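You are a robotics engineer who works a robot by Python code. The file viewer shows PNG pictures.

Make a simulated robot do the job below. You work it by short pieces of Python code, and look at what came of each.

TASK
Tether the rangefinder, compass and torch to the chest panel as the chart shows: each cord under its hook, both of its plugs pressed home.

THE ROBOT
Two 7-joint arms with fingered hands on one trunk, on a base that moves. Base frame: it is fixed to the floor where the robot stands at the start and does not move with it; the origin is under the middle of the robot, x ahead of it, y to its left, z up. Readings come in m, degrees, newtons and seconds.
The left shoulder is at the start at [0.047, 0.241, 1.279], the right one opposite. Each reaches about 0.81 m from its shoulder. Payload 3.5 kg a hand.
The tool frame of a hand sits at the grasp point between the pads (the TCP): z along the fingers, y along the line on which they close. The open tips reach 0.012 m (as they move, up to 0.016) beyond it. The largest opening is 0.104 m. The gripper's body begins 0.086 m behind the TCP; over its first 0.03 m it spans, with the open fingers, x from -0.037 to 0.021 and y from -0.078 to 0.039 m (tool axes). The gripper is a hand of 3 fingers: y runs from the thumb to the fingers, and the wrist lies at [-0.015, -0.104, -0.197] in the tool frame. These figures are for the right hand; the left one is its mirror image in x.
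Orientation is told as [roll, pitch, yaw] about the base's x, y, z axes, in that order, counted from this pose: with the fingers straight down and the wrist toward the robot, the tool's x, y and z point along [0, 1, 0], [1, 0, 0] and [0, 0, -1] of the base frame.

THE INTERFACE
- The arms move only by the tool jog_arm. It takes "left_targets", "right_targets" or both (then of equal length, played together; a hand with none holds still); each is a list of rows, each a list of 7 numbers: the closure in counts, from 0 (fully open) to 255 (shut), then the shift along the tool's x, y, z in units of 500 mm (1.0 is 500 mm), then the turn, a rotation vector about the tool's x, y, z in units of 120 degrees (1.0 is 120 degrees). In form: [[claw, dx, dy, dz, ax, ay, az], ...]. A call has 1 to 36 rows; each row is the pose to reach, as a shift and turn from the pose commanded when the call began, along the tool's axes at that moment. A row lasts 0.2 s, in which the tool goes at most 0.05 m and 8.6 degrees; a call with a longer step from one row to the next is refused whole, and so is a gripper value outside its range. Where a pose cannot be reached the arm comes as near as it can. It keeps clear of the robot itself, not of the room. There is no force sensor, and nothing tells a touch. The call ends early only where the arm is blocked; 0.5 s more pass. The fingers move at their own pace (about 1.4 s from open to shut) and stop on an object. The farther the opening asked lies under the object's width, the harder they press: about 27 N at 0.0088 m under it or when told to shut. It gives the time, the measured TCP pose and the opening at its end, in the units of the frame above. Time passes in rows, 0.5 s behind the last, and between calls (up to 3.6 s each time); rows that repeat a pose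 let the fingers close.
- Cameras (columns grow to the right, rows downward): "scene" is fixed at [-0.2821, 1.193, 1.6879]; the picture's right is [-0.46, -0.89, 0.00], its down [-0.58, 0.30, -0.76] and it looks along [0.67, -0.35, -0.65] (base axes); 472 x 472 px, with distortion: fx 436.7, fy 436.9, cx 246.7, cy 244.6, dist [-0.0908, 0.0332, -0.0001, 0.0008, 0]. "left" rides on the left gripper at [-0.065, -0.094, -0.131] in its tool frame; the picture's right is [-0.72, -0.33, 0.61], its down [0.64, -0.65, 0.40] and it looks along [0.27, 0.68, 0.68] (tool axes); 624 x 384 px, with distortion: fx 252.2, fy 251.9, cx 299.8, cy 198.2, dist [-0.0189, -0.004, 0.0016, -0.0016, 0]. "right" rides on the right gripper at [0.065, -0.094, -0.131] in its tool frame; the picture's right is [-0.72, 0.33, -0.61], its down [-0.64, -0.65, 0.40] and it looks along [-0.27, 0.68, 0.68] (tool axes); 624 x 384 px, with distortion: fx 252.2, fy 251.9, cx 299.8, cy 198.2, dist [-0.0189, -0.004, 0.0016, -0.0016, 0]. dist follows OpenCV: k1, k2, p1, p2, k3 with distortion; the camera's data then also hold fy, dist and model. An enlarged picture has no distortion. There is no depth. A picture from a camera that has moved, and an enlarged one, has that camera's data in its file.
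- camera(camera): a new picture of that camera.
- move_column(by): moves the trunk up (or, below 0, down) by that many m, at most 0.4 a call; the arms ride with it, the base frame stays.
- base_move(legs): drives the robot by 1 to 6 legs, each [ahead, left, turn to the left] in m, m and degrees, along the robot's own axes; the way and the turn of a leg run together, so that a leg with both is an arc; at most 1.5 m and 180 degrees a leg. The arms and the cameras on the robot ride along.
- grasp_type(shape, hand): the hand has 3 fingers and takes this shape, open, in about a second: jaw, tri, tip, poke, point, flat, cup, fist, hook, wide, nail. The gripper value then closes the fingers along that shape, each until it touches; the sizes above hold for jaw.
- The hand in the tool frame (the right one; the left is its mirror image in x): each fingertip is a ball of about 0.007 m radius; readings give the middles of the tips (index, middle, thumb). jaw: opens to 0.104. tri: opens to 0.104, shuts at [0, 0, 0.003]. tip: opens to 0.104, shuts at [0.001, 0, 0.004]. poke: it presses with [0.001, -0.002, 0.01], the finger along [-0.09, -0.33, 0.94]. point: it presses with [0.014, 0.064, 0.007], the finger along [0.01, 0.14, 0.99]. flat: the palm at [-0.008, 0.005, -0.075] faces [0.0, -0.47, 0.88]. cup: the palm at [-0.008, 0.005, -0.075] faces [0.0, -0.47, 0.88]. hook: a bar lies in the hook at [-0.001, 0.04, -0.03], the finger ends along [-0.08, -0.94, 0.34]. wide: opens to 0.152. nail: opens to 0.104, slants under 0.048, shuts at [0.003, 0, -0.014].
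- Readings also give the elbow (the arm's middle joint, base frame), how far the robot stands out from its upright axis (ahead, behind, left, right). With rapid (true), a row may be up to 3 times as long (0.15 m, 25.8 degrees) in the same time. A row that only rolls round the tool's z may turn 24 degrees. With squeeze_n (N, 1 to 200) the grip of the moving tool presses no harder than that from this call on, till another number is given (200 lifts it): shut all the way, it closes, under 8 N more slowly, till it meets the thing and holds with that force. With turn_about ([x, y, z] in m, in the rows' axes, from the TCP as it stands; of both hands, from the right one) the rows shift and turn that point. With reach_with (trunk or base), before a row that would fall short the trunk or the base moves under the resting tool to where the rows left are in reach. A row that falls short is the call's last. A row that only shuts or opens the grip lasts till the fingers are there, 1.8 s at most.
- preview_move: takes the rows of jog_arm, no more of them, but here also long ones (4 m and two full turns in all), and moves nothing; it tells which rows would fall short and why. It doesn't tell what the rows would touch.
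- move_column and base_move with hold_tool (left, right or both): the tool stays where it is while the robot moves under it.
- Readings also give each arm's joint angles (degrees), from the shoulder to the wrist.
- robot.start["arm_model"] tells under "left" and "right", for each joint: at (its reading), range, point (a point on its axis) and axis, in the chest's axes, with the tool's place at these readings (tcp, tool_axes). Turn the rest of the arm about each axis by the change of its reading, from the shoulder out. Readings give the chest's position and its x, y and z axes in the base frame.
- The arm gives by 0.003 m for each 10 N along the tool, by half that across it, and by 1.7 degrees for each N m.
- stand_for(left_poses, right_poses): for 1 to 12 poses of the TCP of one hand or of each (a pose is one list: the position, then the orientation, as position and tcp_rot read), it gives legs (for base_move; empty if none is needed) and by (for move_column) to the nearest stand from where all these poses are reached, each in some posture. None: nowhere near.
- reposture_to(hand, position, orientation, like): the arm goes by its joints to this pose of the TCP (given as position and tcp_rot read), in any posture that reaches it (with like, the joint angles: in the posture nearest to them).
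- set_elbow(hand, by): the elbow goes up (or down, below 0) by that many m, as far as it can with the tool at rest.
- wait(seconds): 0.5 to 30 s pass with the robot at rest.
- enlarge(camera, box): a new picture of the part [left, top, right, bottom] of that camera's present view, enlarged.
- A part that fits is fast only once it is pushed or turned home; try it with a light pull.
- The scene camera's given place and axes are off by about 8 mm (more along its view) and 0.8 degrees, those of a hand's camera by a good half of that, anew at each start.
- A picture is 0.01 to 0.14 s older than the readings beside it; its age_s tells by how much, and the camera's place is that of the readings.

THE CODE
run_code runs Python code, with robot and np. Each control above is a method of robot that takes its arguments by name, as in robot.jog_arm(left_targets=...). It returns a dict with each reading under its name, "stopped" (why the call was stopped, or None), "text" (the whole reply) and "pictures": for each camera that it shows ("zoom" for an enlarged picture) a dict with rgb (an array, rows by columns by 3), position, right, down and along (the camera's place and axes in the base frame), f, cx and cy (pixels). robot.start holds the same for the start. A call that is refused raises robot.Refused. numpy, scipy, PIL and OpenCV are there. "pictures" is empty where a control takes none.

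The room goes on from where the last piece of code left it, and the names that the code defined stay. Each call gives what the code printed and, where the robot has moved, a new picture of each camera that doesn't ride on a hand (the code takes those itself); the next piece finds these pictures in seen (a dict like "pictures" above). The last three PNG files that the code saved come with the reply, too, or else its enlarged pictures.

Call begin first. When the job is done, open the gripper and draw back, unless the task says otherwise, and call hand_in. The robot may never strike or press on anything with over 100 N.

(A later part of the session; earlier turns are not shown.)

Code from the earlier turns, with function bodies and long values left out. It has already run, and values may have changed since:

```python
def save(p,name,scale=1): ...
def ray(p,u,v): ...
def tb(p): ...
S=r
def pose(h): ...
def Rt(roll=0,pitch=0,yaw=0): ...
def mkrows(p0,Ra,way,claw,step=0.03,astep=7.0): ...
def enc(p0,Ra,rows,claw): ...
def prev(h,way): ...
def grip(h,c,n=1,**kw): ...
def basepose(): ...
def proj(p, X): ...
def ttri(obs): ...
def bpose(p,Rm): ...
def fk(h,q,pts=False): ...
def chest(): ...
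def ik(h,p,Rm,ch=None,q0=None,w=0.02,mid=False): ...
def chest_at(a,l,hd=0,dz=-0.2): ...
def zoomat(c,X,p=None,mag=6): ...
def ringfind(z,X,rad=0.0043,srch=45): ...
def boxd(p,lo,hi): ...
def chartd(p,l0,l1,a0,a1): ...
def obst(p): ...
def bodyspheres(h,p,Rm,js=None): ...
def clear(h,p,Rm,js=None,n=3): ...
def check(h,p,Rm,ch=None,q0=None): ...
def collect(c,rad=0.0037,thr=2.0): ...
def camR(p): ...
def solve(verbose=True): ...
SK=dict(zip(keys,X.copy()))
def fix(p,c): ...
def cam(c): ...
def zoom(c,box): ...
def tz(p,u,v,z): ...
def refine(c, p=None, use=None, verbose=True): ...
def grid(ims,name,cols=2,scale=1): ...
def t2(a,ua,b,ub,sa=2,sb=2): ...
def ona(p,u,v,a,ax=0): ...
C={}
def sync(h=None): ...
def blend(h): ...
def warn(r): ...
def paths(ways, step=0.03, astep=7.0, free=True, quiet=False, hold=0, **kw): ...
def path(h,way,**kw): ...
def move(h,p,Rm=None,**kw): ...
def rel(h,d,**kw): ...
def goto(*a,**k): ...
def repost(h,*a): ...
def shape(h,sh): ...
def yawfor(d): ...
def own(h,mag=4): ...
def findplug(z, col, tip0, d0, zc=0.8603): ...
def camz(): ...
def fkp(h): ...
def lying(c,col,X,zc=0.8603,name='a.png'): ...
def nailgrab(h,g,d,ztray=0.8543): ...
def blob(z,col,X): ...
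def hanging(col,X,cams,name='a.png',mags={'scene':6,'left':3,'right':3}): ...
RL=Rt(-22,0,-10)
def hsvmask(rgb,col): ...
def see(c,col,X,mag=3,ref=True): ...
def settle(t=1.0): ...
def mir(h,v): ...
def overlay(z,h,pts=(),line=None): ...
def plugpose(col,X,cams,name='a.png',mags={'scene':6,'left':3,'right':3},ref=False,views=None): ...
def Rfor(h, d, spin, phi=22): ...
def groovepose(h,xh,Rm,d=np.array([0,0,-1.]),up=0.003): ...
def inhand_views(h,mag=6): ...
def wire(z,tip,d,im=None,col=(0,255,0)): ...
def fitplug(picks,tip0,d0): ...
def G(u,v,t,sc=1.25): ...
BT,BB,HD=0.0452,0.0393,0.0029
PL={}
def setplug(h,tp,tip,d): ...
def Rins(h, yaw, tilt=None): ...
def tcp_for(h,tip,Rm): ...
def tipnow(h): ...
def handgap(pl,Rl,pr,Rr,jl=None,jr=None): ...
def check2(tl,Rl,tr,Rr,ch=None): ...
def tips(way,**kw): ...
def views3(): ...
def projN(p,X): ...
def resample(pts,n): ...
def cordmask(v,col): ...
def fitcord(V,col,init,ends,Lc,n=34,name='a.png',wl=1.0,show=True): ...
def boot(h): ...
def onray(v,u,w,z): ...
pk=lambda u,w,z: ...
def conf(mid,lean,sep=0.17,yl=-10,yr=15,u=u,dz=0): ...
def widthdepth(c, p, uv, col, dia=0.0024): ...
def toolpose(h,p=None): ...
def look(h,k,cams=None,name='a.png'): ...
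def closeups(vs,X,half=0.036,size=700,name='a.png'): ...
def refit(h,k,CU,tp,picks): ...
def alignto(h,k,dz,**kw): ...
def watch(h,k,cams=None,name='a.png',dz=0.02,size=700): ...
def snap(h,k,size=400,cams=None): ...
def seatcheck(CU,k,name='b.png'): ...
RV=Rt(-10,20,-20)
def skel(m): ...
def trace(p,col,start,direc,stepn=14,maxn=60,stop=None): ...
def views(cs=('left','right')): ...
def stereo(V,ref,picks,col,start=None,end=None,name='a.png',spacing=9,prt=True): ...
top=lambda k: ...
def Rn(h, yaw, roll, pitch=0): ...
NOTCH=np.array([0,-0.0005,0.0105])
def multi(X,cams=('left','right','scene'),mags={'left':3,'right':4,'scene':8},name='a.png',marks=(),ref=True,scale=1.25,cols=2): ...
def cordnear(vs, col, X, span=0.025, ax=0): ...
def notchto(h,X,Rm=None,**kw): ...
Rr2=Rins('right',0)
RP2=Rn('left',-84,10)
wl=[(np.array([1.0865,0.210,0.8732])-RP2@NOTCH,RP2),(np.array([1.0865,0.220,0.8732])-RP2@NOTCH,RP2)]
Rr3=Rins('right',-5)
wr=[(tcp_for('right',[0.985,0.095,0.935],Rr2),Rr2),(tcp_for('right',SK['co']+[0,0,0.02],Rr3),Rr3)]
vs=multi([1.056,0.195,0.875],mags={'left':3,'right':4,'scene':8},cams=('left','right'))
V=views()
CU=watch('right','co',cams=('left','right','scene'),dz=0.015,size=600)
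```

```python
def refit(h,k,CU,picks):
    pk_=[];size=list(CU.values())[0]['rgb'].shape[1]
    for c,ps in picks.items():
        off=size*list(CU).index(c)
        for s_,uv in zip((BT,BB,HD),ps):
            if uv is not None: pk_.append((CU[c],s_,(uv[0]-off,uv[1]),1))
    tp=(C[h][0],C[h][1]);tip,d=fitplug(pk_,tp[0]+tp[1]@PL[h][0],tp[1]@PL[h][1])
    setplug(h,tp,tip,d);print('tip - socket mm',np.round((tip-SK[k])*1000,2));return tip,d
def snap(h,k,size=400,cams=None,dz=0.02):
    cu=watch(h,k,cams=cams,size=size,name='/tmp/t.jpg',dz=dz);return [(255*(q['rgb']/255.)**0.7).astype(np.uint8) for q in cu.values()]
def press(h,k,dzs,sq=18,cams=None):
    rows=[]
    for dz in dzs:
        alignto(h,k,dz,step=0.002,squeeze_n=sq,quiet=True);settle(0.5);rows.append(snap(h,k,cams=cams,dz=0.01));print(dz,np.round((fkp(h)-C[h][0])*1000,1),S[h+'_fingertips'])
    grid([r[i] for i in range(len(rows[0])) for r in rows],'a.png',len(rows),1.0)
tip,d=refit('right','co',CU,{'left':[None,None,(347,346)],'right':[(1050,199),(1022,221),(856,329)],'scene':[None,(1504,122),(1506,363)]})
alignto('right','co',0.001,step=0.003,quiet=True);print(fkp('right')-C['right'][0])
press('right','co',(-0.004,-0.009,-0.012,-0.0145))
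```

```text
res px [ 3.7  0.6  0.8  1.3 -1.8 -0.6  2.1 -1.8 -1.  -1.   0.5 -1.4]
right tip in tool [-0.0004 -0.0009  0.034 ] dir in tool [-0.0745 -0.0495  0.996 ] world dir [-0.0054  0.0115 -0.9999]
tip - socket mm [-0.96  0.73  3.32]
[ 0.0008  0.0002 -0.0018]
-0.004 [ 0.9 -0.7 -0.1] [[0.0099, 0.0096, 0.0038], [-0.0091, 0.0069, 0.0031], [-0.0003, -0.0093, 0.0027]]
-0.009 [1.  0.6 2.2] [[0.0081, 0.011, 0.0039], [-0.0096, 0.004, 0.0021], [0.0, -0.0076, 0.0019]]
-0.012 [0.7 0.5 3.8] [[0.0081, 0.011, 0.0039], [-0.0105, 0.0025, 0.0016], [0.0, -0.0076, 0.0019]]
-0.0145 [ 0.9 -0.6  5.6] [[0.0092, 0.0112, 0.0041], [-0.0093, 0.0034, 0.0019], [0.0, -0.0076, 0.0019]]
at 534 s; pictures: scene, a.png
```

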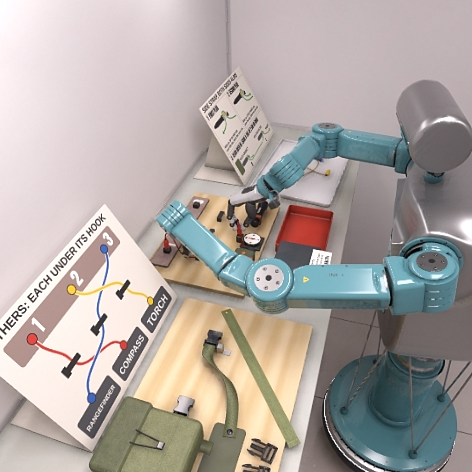

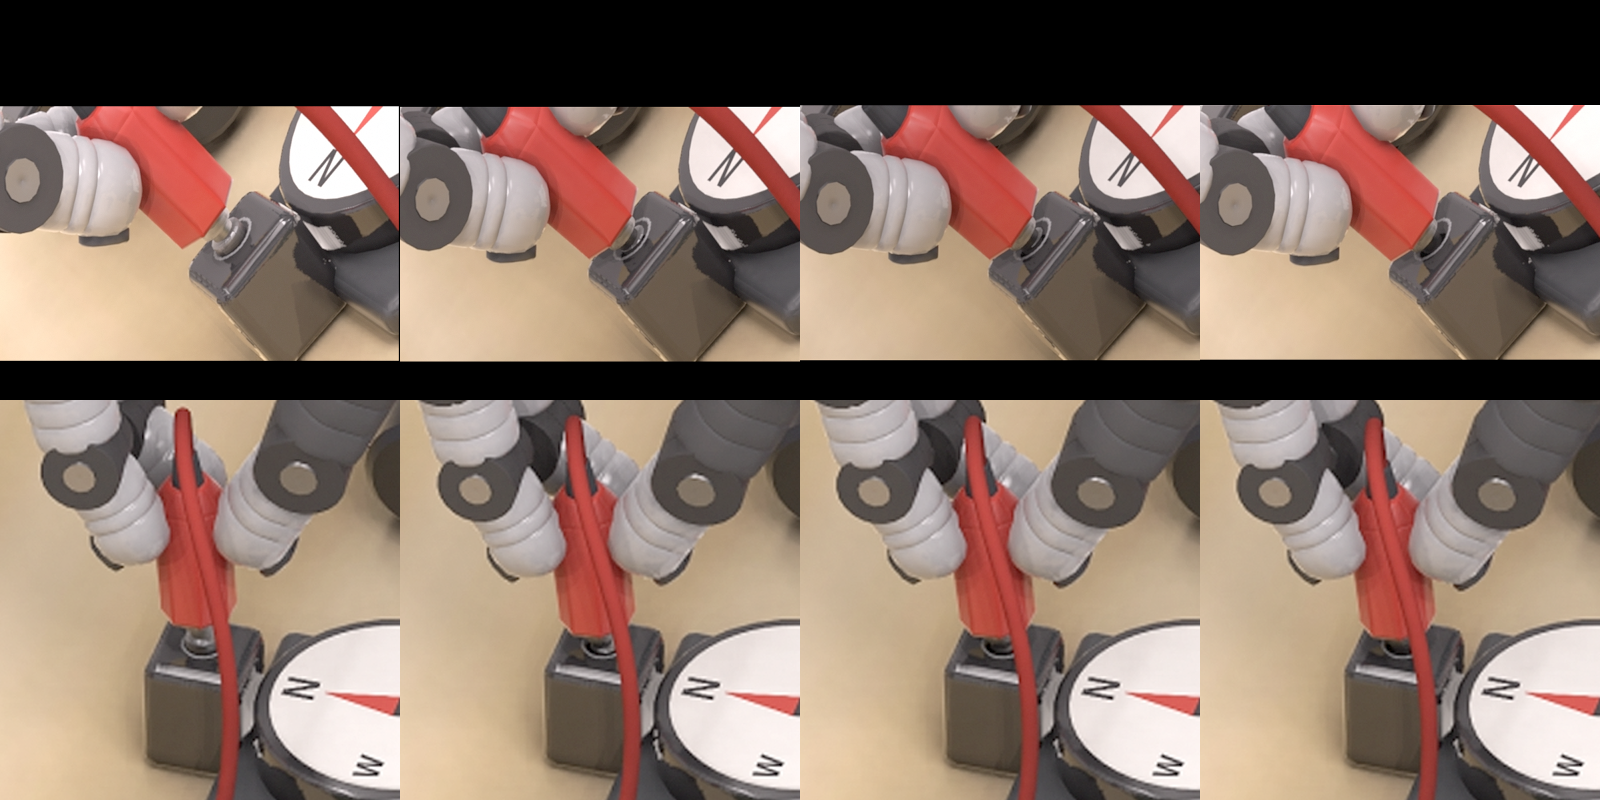

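```python
CU=watch('right','co',cams=('left','right','scene'),dz=0.018,size=600)
grid([(255*(wire(z,SK['co']-[0,0,0.006],np.array([0,0,-1.]))/255.)**0.7).astype(np.uint8) for z in CU.values()],'a.png',3)
```

```text
at 534 s; pictures: a.png
```

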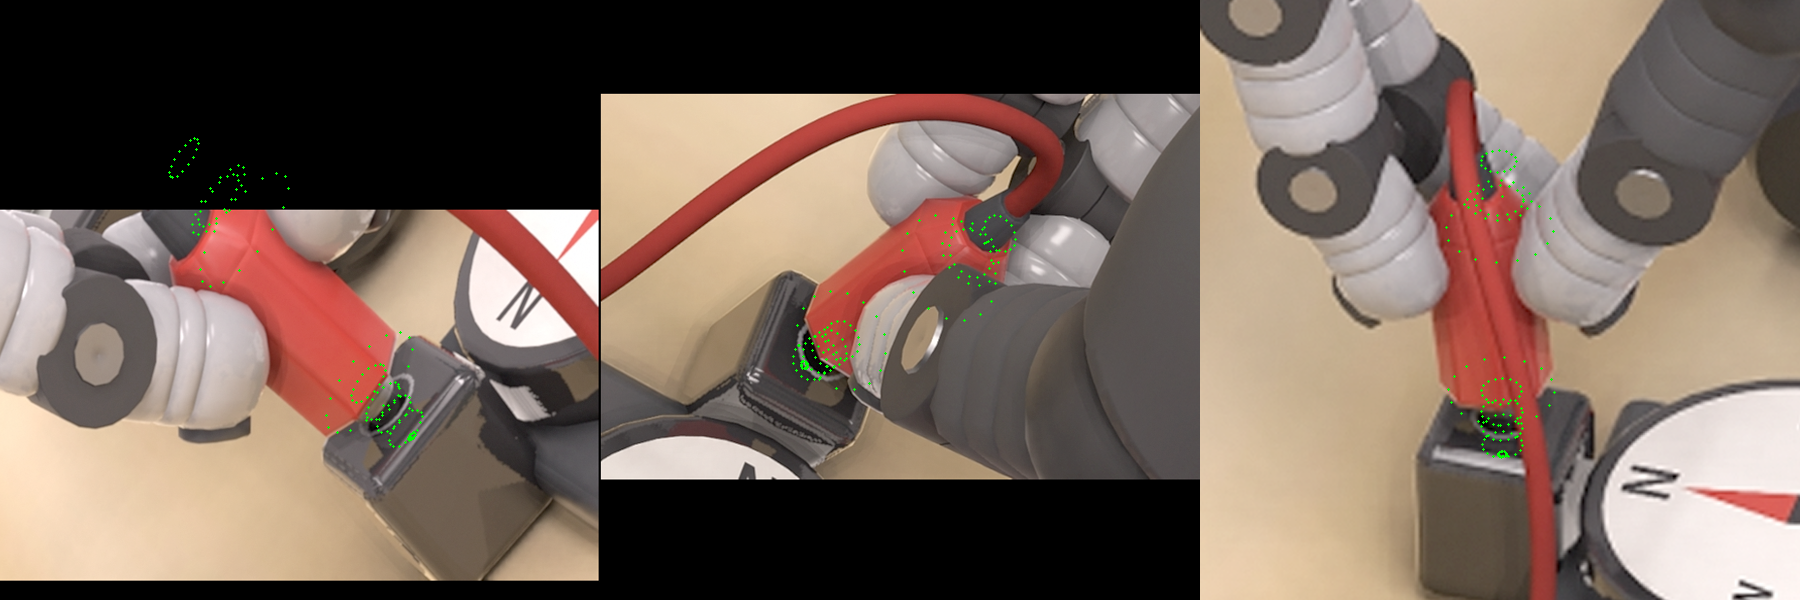

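```python
rows=[]
for dv in ([-0.0027,0,0.002],[0,0,-0.002],[0,0,-0.002],[0,0,-0.0015]):
    rel('right',dv,step=0.0015,free=False,quiet=True);settle(0.5);rows.append(snap('right','co',dz=0.01));print(dv,np.round((fkp('right')-C['right'][0])*1000,1),S['right_fingertips'])
grid([r[i] for i in range(2) for r in rows],'a.png',4)
```

```text
[-0.0027, 0, 0.002] [ 2.4 -0.3  3.2] [[0.0079, 0.011, 0.0042], [-0.0093, 0.0034, 0.0019], [0.0, -0.0076, 0.0019]]
[0, 0, -0.002] [2.4 0.6 4.8] [[0.0079, 0.011, 0.0042], [-0.0095, 0.0025, 0.0021], [0.0, -0.0076, 0.0019]]
[0, 0, -0.002] [ 2.2 -1.2  2.7] [[0.0103, 0.0103, 0.003], [-0.0092, 0.004, 0.0033], [-0.0016, -0.0079, 0.002]]
[0, 0, -0.0015] [ 2.1 -0.1  4. ] [[0.0103, 0.0103, 0.003], [-0.0092, 0.004, 0.0033], [-0.0016, -0.0079, 0.002]]
at 539 s; pictures: scene, a.png
```

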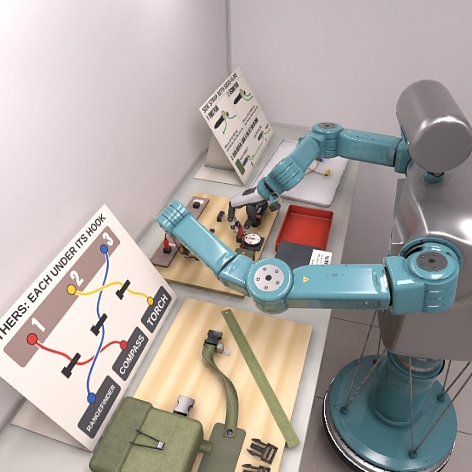

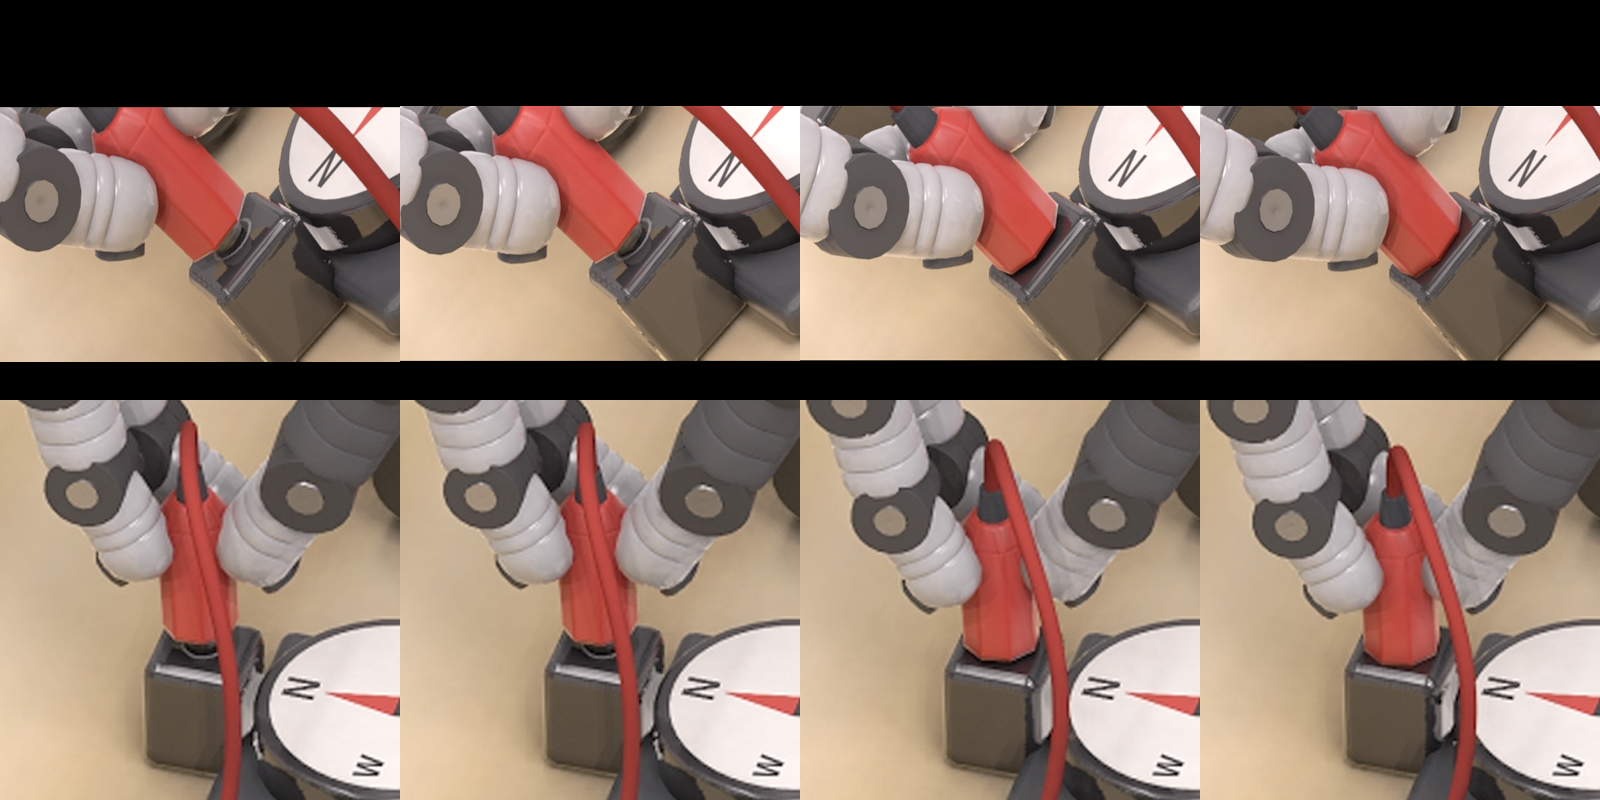

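```python
def finish(h,k,cams=None,extra=0.0015):
    rel(h,[0,0,-extra],step=0.0015,free=False,quiet=True);settle(0.5)
    e=fkp(h)-C[h][0];print('give',np.round(e*1000,1))
    rel(h,[e[0]*0.7,e[1]*0.7,e[2]],step=0.003,free=False,quiet=True,squeeze_n=2);settle(0.5)
    rel(h,[0,0,0.003],step=0.0015,free=False,quiet=True);settle(0.5);print('pull give',np.round((fkp(h)-C[h][0])*1000,1))
    rel(h,[0,0,-0.002],free=False,quiet=True)
    grip(h,190);settle(0.5)
    cu=watch(h,k,cams=cams,dz=0.012,size=600,name='/tmp/t.jpg');seatcheck(cu,k,'a.png')
finish('right','co',('left','right','scene'))
```

```text
give [1.6 0.3 5. ]
pull give [ 1.4 -1.  -1.2]
right gap 0.0256 [[0.0095, 0.0197, 0.0042], [-0.009, 0.02, 0.0045], [0.0006, -0.0215, 0.0022]]
at 545 s; pictures: scene, a.png
```

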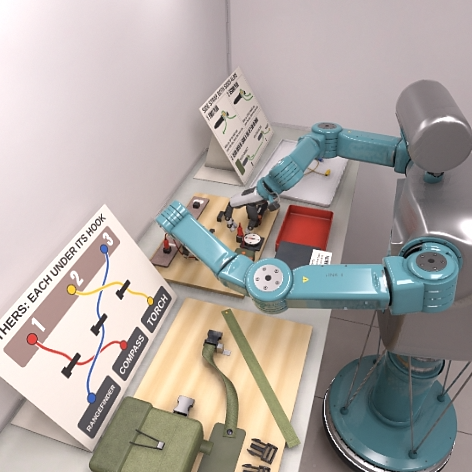

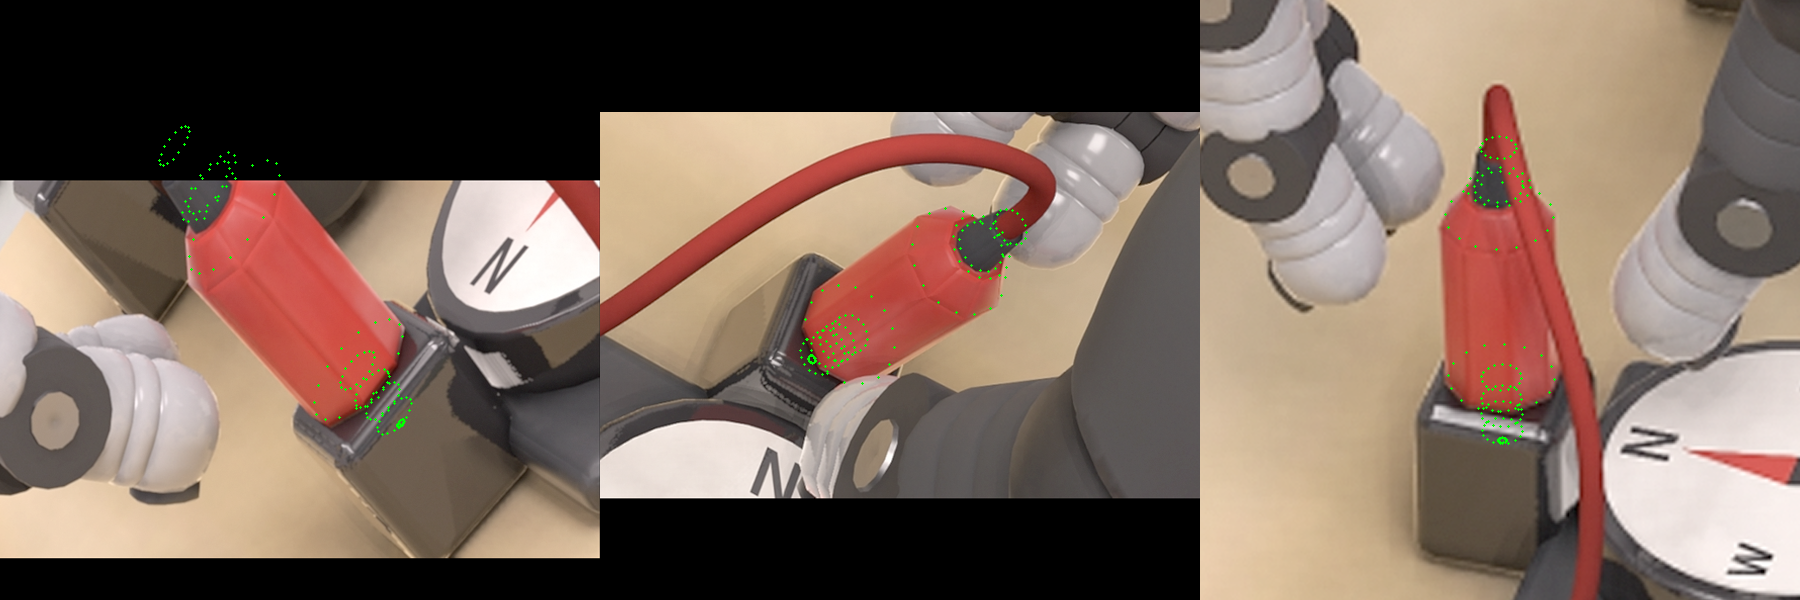

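```python
rel('right',[0,-0.012,0.05],step=0.008,quiet=True)
rel('left',[-0.003,0,0.02],step=0.003,quiet=True);rel('left',[-0.015,0.01,0.06],step=0.008,quiet=True)
paths({'left':[(np.array([1.0,0.29,1.03]),RV)],'right':[(np.array([0.99,0.0,1.02]),Rt(10,10,10))]},step=0.015);settle(2)
V=views();grid([V['left'],V['right']],'a.png',1,1.7)
vs=multi([1.056,0.205,0.875],mags={'left':4,'right':4,'scene':8},name='b.png',cams=('left','right'))
```

```text
left at [1.0017 0.2898 1.0307] err [ 1.7 -0.2  0.7] deg 0.53 gap 0.0 q [111.3, 30.3, -74.0, 70.5, 91.3, -92.8, 27.5]
right at [0.9891 0.0003 1.0188] err [-0.9  0.3 -1.2] deg 0.16 gap 0.0262 q [103.6, 33.0, -66.2, 88.6, 77.3, -88.4, 46.1]
at 555 s; pictures: scene, a.png, b.png
```

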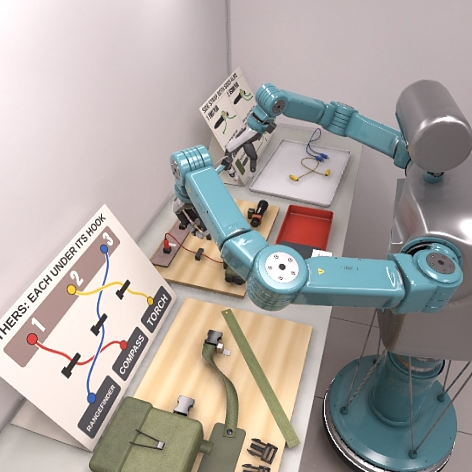

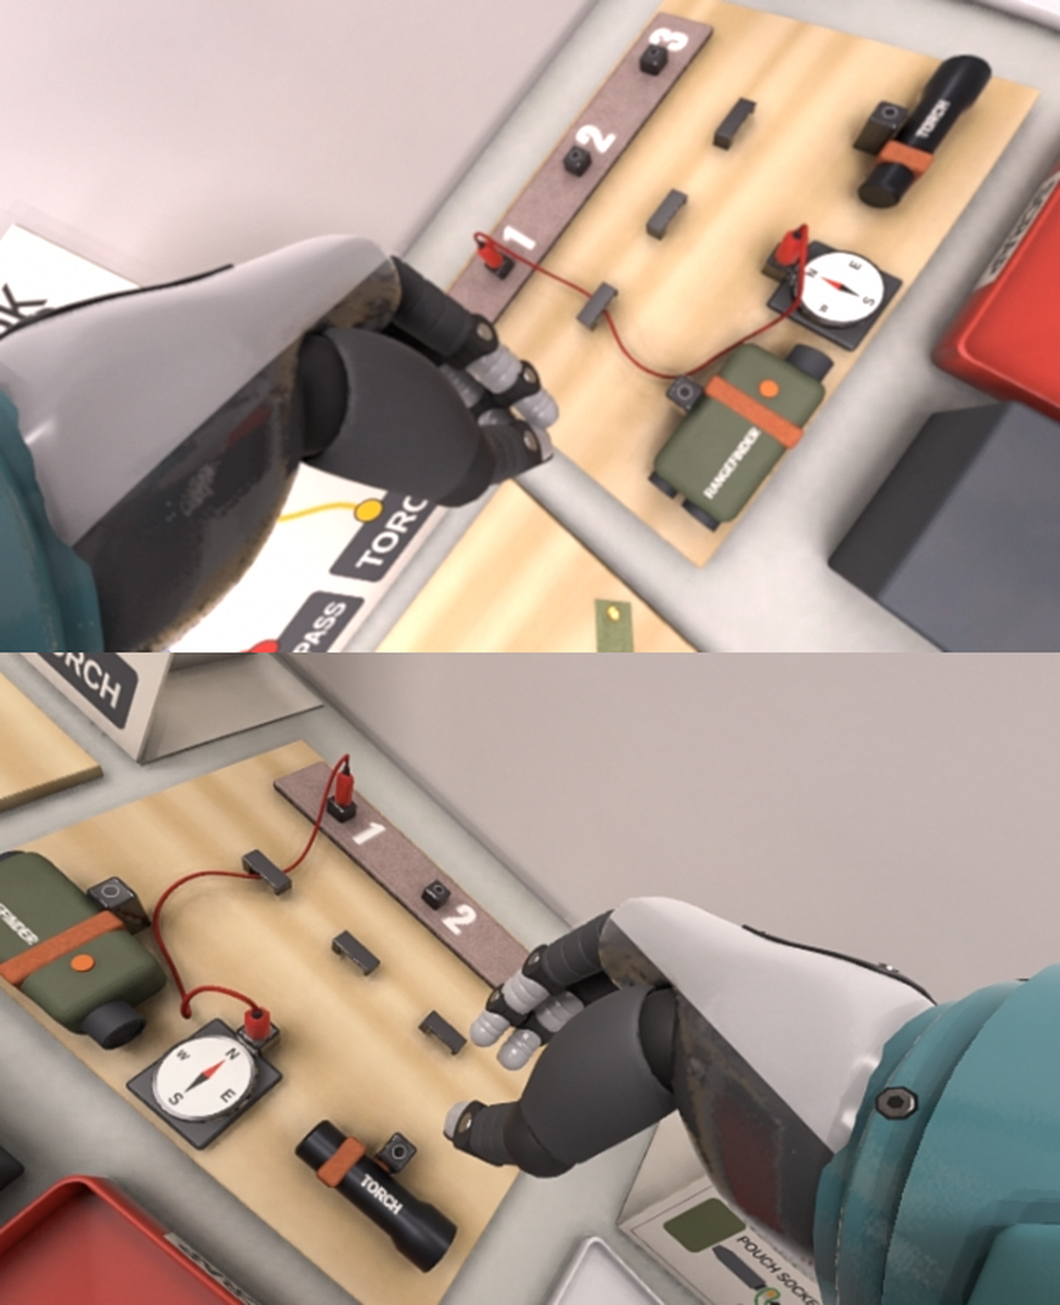

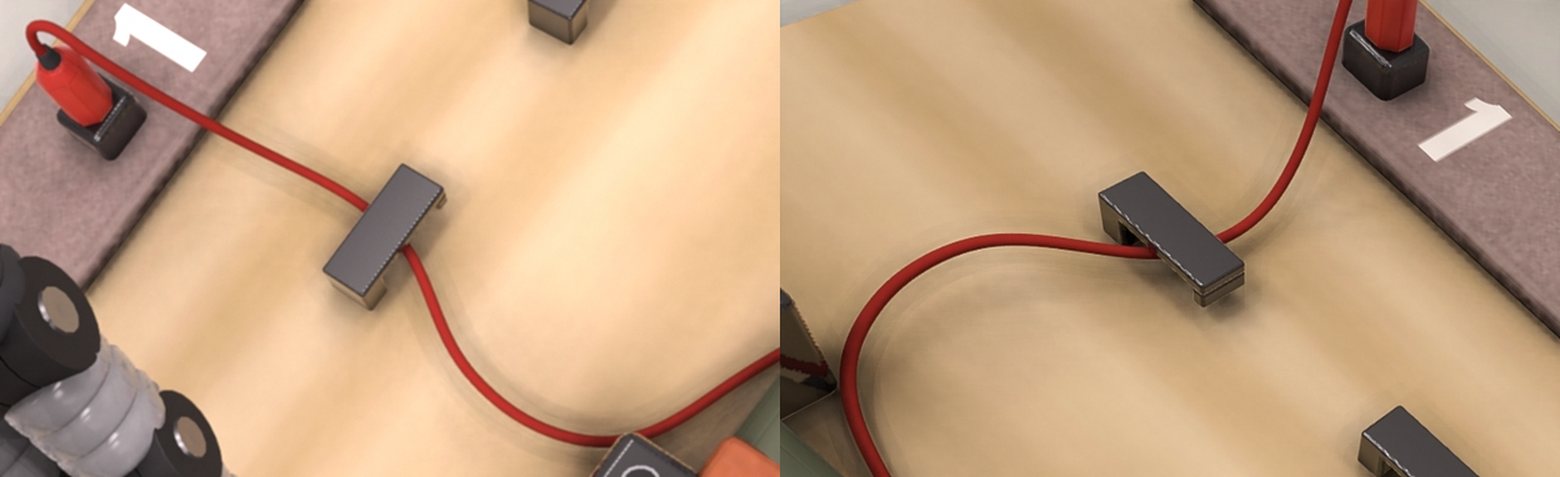

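```python
paths({'left':[(np.array([0.88,0.38,1.08]),Rt(-10,0,0))],'right':[(np.array([0.92,-0.2,1.05]),Rt(5,10,0))]},step=0.025,quiet=True)
goto(0.33,0.11,0)
move('right',[0.82,-0.49,0.97],Rt(0,20,0))
settle(0.7);p=cam('right');save(p,'b.png',1.8)
g2,d2=lying('right','blue',[0.8125,-0.4655,0.8603])
for g_ in (g2,g2+0.04*d2): check('right',g_+[0,0,0.006],Rt(0,0,yawfor(d2)))
```

```text
base [ 0.3295  0.1113 -1.    ]
right at [ 0.8198 -0.4897  0.9696] err [-0.2  0.3 -0.4] deg 0.22 gap 0.0262 q [100.3, 71.9, -64.5, 61.0, 82.1, -92.8, -13.4]
centre [ 0.8155 -0.4617] pin dir [-0.867   0.4982] yaw 60.116295136503155 -119.88370486349685 size [0.0126 0.0276]
right [ 0.815 -0.462  0.866] err 0.0 [ 82.  71. -62.  47. 117. -89. -87.] [(0.035, 'mid', 'table'), (0.048, 'thumb', 'table'), (0.069, 'knuck', 'table')]
right [ 0.781 -0.442  0.866] err 0.0 [ 78.  82. -66.  66. 124. -81. -82.] [(0.035, 'mid', 'table'), (0.048, 'thumb', 'table'), (0.069, 'knuck', 'table')]
at 562 s; pictures: scene, b.png, a.png
```

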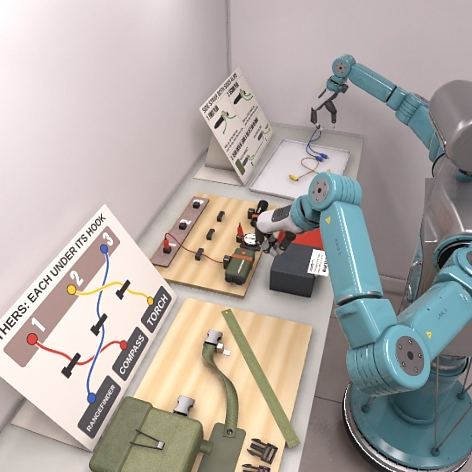

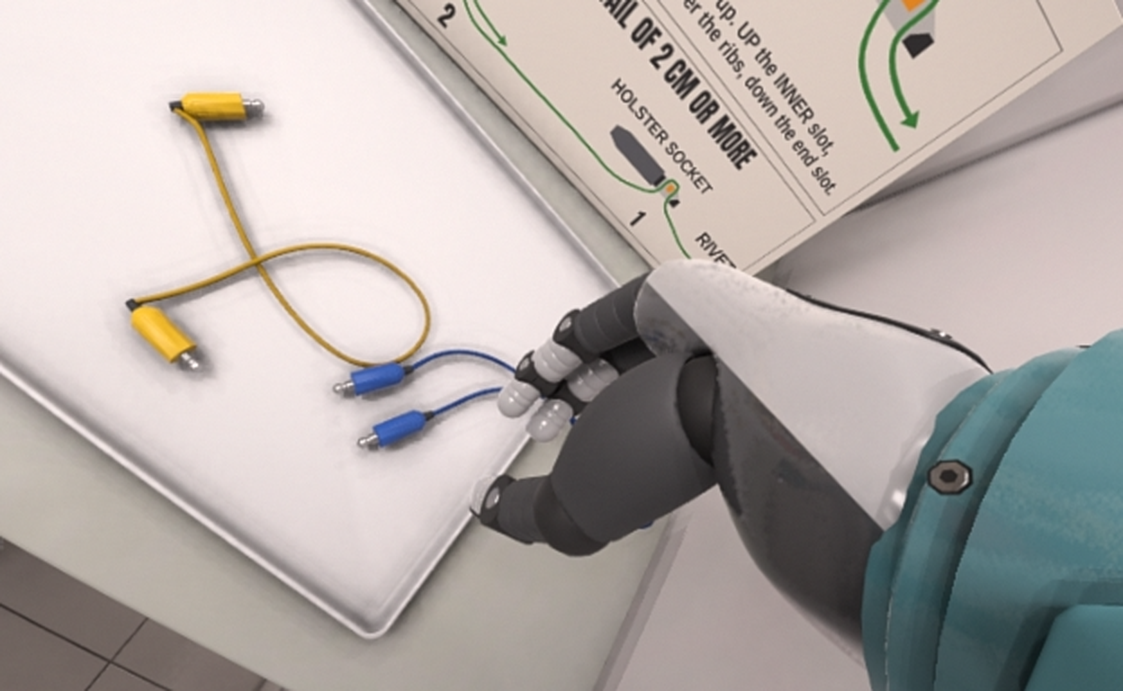

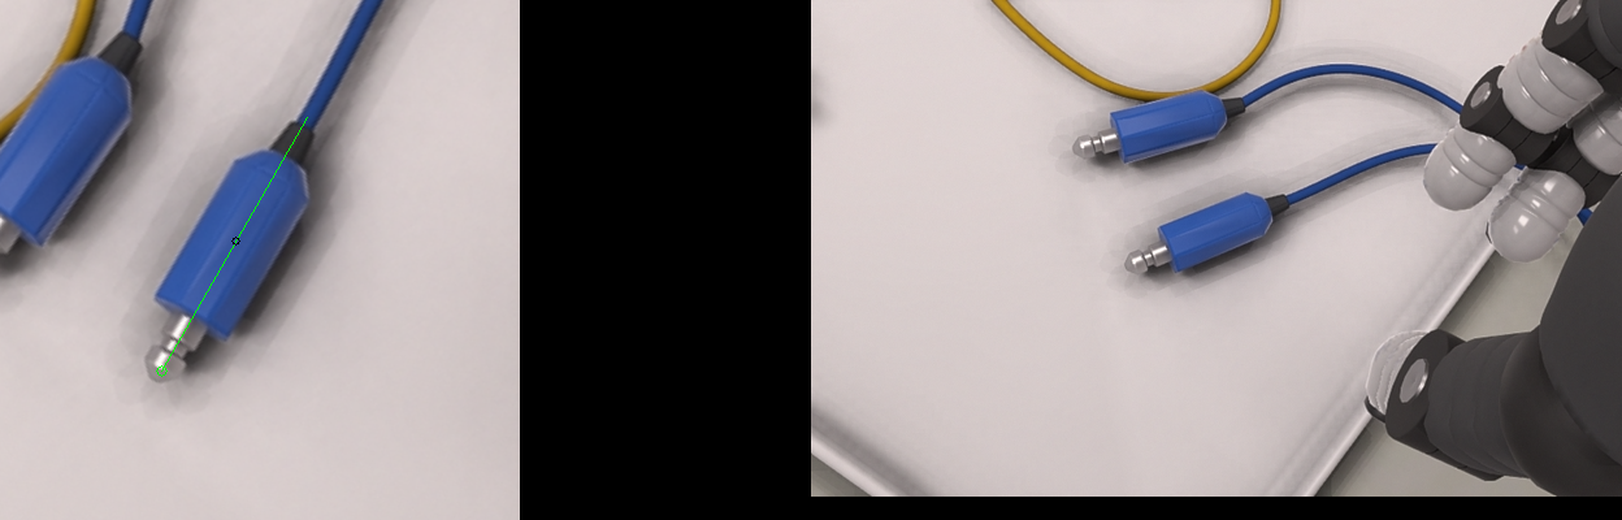

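```python
grip('right',208,squeeze_n=4)
Rg=Rt(0,0,yawfor(d2));gg=g2+0.001*d2
move('right',gg+[0,0,0.03],Rg,step=0.015,quiet=True);rel('right',[0,0,0],quiet=True)
move('right',[gg[0],gg[1],0.8668],Rg,step=0.01,free=False)
grip('right',255,squeeze_n=4)
rel('right',[-0.012,-0.011,0.002],step=0.009,free=False,quiet=True)
grip('right',205)
rel('right',[0,0,0.05],step=0.015,quiet=True)
shape('right','nail'); grip('right',203,squeeze_n=5)
move('right',[0.825,-0.485,0.93],Rt(0,10,45));settle(0.7)
g,d=lying('right','blue',g2+[-0.012,-0.011,0],name='b.png')
nailgrab('right',g,d)
```

```text
right gap 0.0199 [[0.0092, 0.0168, 0.0041], [-0.0091, 0.0171, 0.0039], [0.0004, -0.0172, 0.0025]]
right at [ 0.8139 -0.4605  0.8695] err [-0.7  0.8  2.7] deg 0.34 gap 0.02 q [78.7, 70.7, -56.7, 47.9, 114.5, -89.6, -85.9]
right gap 0.0115 [[0.0081, 0.0108, 0.0046], [-0.0091, 0.01, 0.0028], [-0.0002, -0.0129, 0.0023]]
right gap 0.0205 [[0.0082, 0.0174, 0.0041], [-0.0093, 0.0173, 0.003], [-0.0002, -0.0172, 0.0029]]
right gap 0.0217 [[0.0023, 0.0179, -0.0141], [-0.0089, -0.0044, -0.0468], [0.0024, -0.0192, -0.0152]]
right at [ 0.8256 -0.4841  0.9302] err [0.6 0.9 0.2] deg 0.34 gap 0.0217 q [92.3, 69.3, -59.5, 49.6, 98.3, -92.3, -65.2]
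centre [ 0.8026 -0.4727] pin dir [-0.8826  0.4701] yaw 61.95900670011616 -118.04099329988384 size [0.0129 0.0276]
right [ 0.805 -0.473  0.847] err 0.0 [ 77.  69. -58.  42. 115. -91. -93.] [(0.016, 'mid', 'table'), (0.029, 'thumb', 'table'), (0.05, 'knuck', 'table')]
right at [ 0.8043 -0.4736  0.8468] err [-1.1 -0.6 -0.2] deg 0.11 gap 0.022 q [76.3, 68.7, -55.4, 41.7, 113.6, -91.2, -92.7]
right gap 0.0111 [[0.0036, 0.0105, -0.0139], [-0.0086, -0.0043, -0.0493], [0.0031, -0.0146, -0.0168]]
right at [ 0.8048 -0.4734  0.8713] err [-0.6 -0.4  0.3] deg 0.11 gap 0.0092 q [79.2, 69.4, -54.6, 43.0, 111.9, -93.6, -90.2]
0.0082
at 584 s; pictures: scene, b.png, a.png
```

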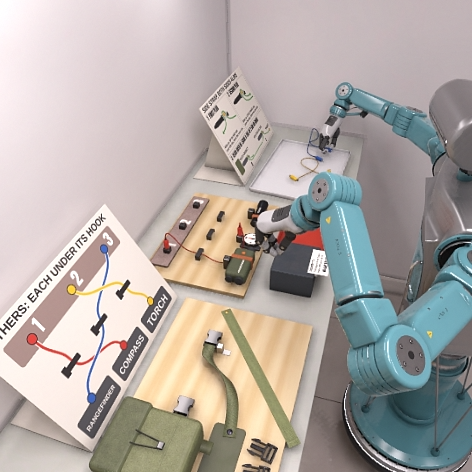

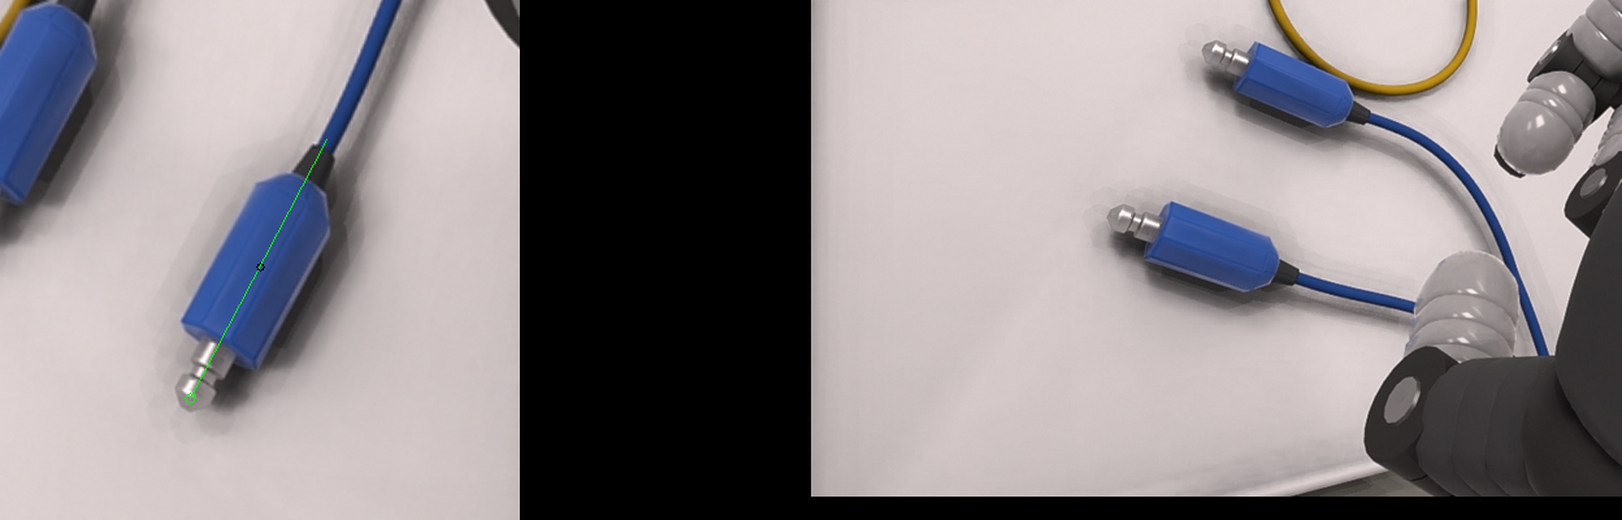

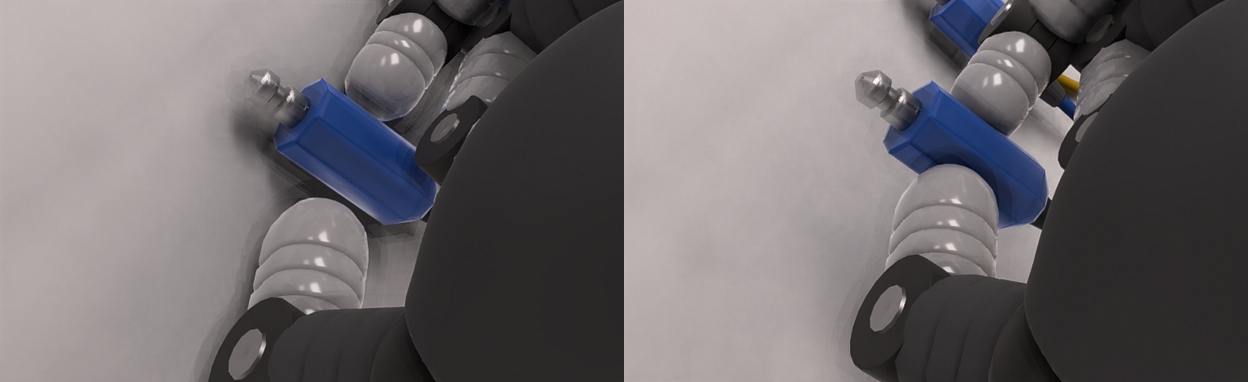

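```python
way=[(np.array([0.83,-0.47,1.0]),Rt(10,0,40)),(np.array([0.85,-0.45,1.18]),Rt(35,-15,5)),(np.array([0.86,-0.44,1.32]),Rt(55,-15,-25)),(np.array([0.86,-0.44,1.42]),Rt(65,-15,-40))]
q=None
for p_,R_ in way: q=check('right',p_,R_,q0=q)
check('right',[0.88,-0.02,1.48],Rt(65,-15,-30),q0=q)
path('right',way[:2],step=0.012,astep=4);a=zoom('scene',[220,0,420,200])
path('right',way[2:],step=0.010,astep=4);settle(1);b=zoom('scene',[220,0,420,200]);grid([a,b],'a.png',2,1.5);save(own('right'),'b.png')
```

```text
right [ 0.83 -0.47  1.  ] err 0.0 [ 106.   61.  -56.   28.   97. -105.  -64.] [(0.076, 'wrist', 'rwall'), (0.111, 'flange', 'rwall'), (0.117, 'fore', 'rwall')]
right [ 0.85 -0.45  1.18] err 0.0014 [ 135.   52.  -55.    3.   93. -102.  -33.] [(0.063, 'wrist', 'rwall'), (0.099, 'flange', 'rwall'), (0.114, 'fore', 'rwall')]
right [ 0.86 -0.44  1.32] err 0.0171 [150.  47. -59.   3.  90. -90.   1.] [(0.109, 'wrist', 'rwall'), (0.132, 'flange', 'rwall'), (0.143, 'fore', 'rwall')]
right [ 0.86 -0.44  1.42] err 0.012 [159.  42. -64.   3.  86. -80.  18.] [(0.145, 'wrist', 'rwall'), (0.158, 'flange', 'rwall'), (0.164, 'knuck', 'rwall')]
right [ 0.88 -0.02  1.48] err 0.0702 [162.  -0. -69.   3.  88. -78.  54.] [(0.32, 'upper', 'redtray'), (0.331, 'upper', 'table'), (0.347, 'upper', 'box')]
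!! right hand out of reach, approached as far as the arm can: row 19 (row 19: the arm is stretched; short by 0.013 m and 3.0 degrees)
right at [ 0.8376 -0.4609  1.0786] err [ -12.4  -10.9 -101.4] deg 23.89 gap 0.0082 q [122.6, 54.1, -57.7, 7.7, 94.5, -107.0, -55.7]
right at [ 0.8594 -0.4386  1.4198] err [-0.6  1.4 -0.2] deg 0.27 gap 0.0092 q [142.6, 56.3, -46.7, 40.7, 77.6, -82.2, 37.9]
at 598 s; pictures: scene, a.png, b.png
```

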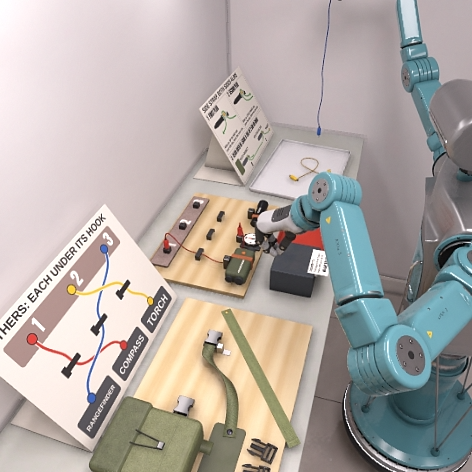

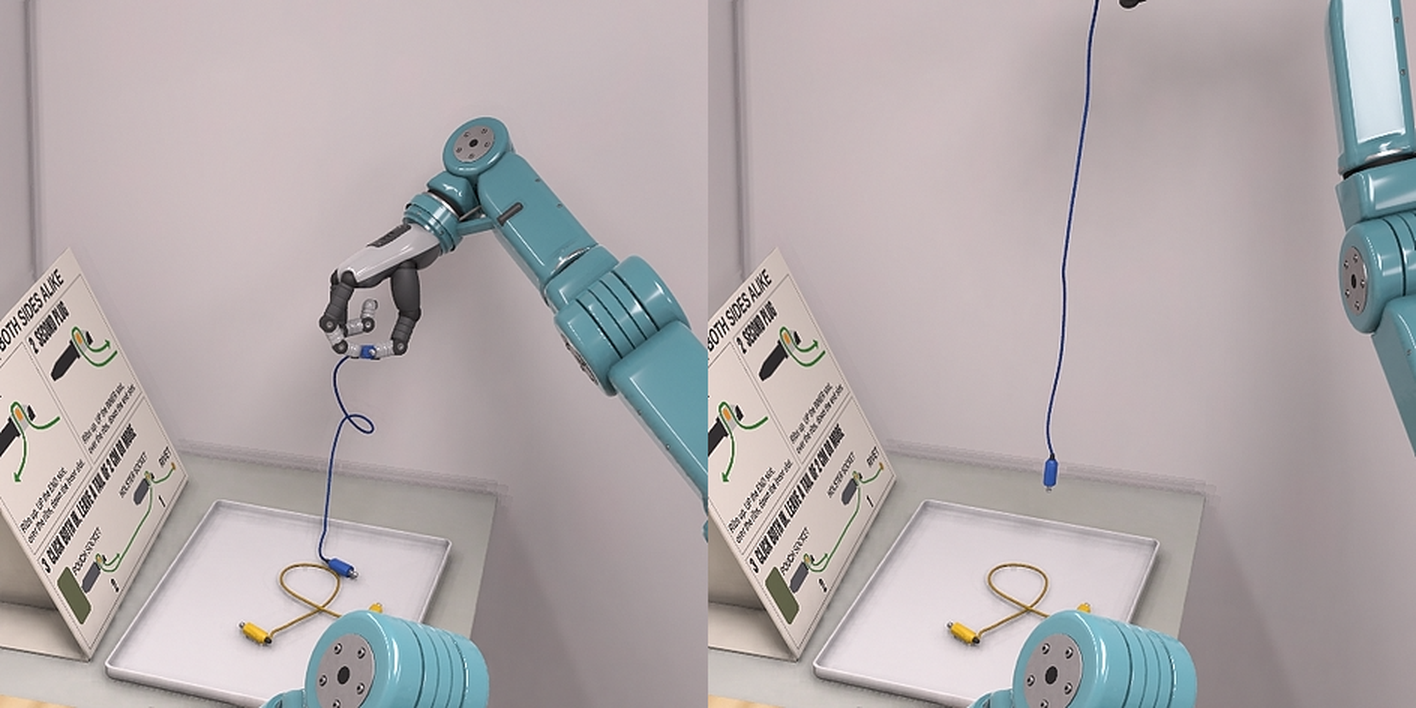

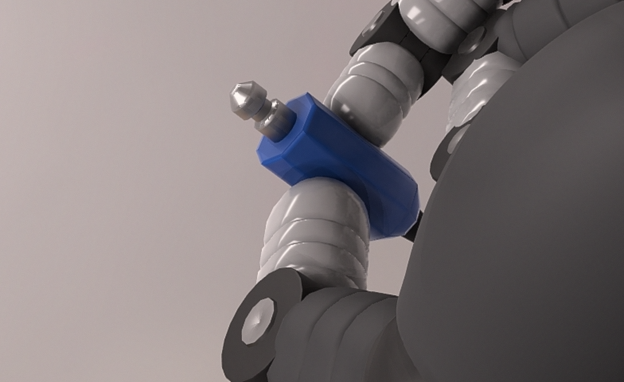

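```python
print(chest()[0],S['trunk travel left (down, up)'])
sc_=cam('scene');o,dv=ray(sc_,319,131);o,dv=tb(o),tb(dv);t=((np.array([0.86,-0.445])-o[:2])@dv[:2])/(dv[:2]@dv[:2]);xb=o+t*dv;print(xb,pose('right')[0])
hang=pose('right')[0][2]-xb[2];print(hang)
for o_ in ((65,-15,-40),(55,-35,-25),(60,-30,-45),(50,-45,-20)):
    check('right',[0.88,-0.02,1.02+hang],Rt(*o_))
```

```text
[0.4099 0.1093 1.1036] [-0.197, 0.557]
[ 0.8435 -0.4469  0.967 ] [ 0.8594 -0.4385  1.4196]
0.45262209091947103
right [ 0.88  -0.02   1.473] err 0.0 [143.  27. -58.  79.  60. -88. 103.] [(0.288, 'upper', 'redtray'), (0.297, 'upper', 'table'), (0.32, 'upper', 'redtray')]
right [ 0.88  -0.02   1.473] err 0.0 [139.  32. -56.  84.  62. -75.  80.] [(0.282, 'upper', 'redtray'), (0.289, 'upper', 'table'), (0.311, 'upper', 'redtray')]
right [ 0.88  -0.02   1.473] err 0.0 [144.  26. -62.  85.  50. -89.  97.] [(0.289, 'upper', 'redtray'), (0.298, 'upper', 'table'), (0.322, 'upper', 'redtray')]
right [ 0.88  -0.02   1.473] err 0.0 [137.  34. -56.  88.  59. -70.  72.] [(0.279, 'upper', 'redtray'), (0.285, 'upper', 'table'), (0.306, 'upper', 'redtray')]
at 598 s; pictures: none, as the robot has not moved
```

```python
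RH=Rt(60,-30,-35)
path('right',[(np.array([0.87,-0.35,1.465]),Rt(65,-20,-40)),(np.array([0.90,0.0,1.47]),RH)],step=0.012,astep=4)
goto(0.38,0.11,0)
grip('left',170,squeeze_n=8)
move('left',[0.90,0.30,1.06],Rt(-22,0,-40),step=0.02);settle(3)
X0=pose('right')[0]-[0.005,0.005,hang]
zs=zoomat('scene',X0)
move('left',[0.95,0.075,1.02],RL,step=0.015);settle(1.5)
p=cam('left');zl=refine('left',p)(zoomat('left',X0,p,3))
xh,dh=plugpose('blue',X0,[],views=[zl,zs])
```

```text
right at [0.9022 0.0018 1.469 ] err [ 2.2  1.8 -1. ] deg 0.36 gap 0.0084 q [143.0, 26.9, -63.4, 80.9, 56.2, -77.6, 93.0]
base [ 0.3818  0.1101 -1.    ]
left gap 0.0331 [[-0.0088, 0.0235, 0.0032], [0.0087, 0.0233, 0.0037], [0.0002, -0.026, 0.0029]]
left at [0.9002 0.2989 1.0603] err [ 0.2 -1.1  0.3] deg 0.22 gap 0.0331 q [101.6, 56.2, -60.8, 98.0, 108.6, -78.3, 13.3]
left at [0.9514 0.0748 1.0207] err [ 1.4 -0.2  0.7] deg 0.25 gap 0.0331 q [107.7, 22.9, -77.4, 97.0, 69.3, -71.2, 75.0]
left rings ['s2', 's3', 'rf', 'to'] corr [ 0.9923  0.0726 -0.1002] [ 0.0164 -0.0947 -0.0078]
plug body [ 0.943  -0.0302  1.0166] [0.0009, 0.0009] pin dir [-0.0646  0.1973 -0.9782] sv [1.397 0.22 ]
at 619 s; pictures: scene, a.png
```

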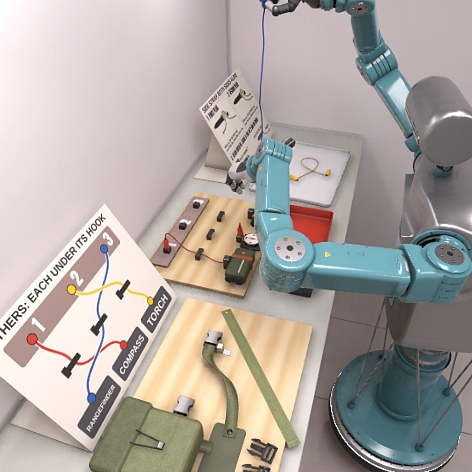

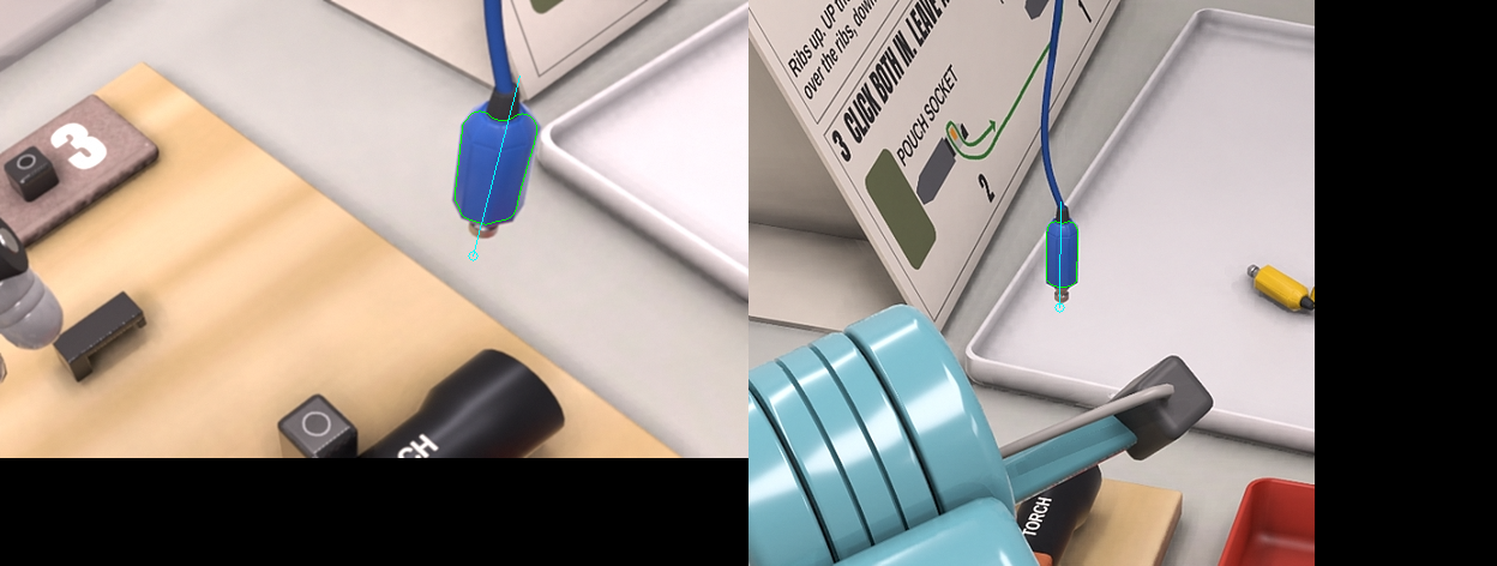

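```python
move('left',[1.0,0.045,1.0],Rt(-22,0,-45),quiet=True);settle(1.5)
p=cam('left');zl2=refine('left',p)(zoomat('left',xh,p,3))
xh,dh=plugpose('blue',xh,[],views=[zl,zs,zl2])
tip,d=fitplug([(zl,BT,(503/1.2,93/1.2),1),(zl,HD,(483/1.2,229/1.2),1),(zs,BT,(313/1.2,207/1.2),1),(zs,HD,(312/1.2,296/1.2),1)],xh-[0,0,0.023],np.array([0,0,-1.]));print(tip-0.0235*d,d)
```

```text
left rings ['s2', 'to'] corr [ 0.5798  0.2976 -0.5502] [ 0.0367 -0.0407 -0.0593]
plug body [ 0.9455 -0.0332  1.0132] [0.0004, 0.0024, 0.0021] pin dir [-0.0114  0.0985 -0.9951] sv [1.7005 0.3275 0.0332]
res px [ 0.1  0.3  0.7  1.1 -0.5 -0.4 -2.1 -1.5]
[ 0.9429 -0.0292  1.0173] [ 0.0176 -0.0489 -0.9986]
at 623 s; pictures: scene
```

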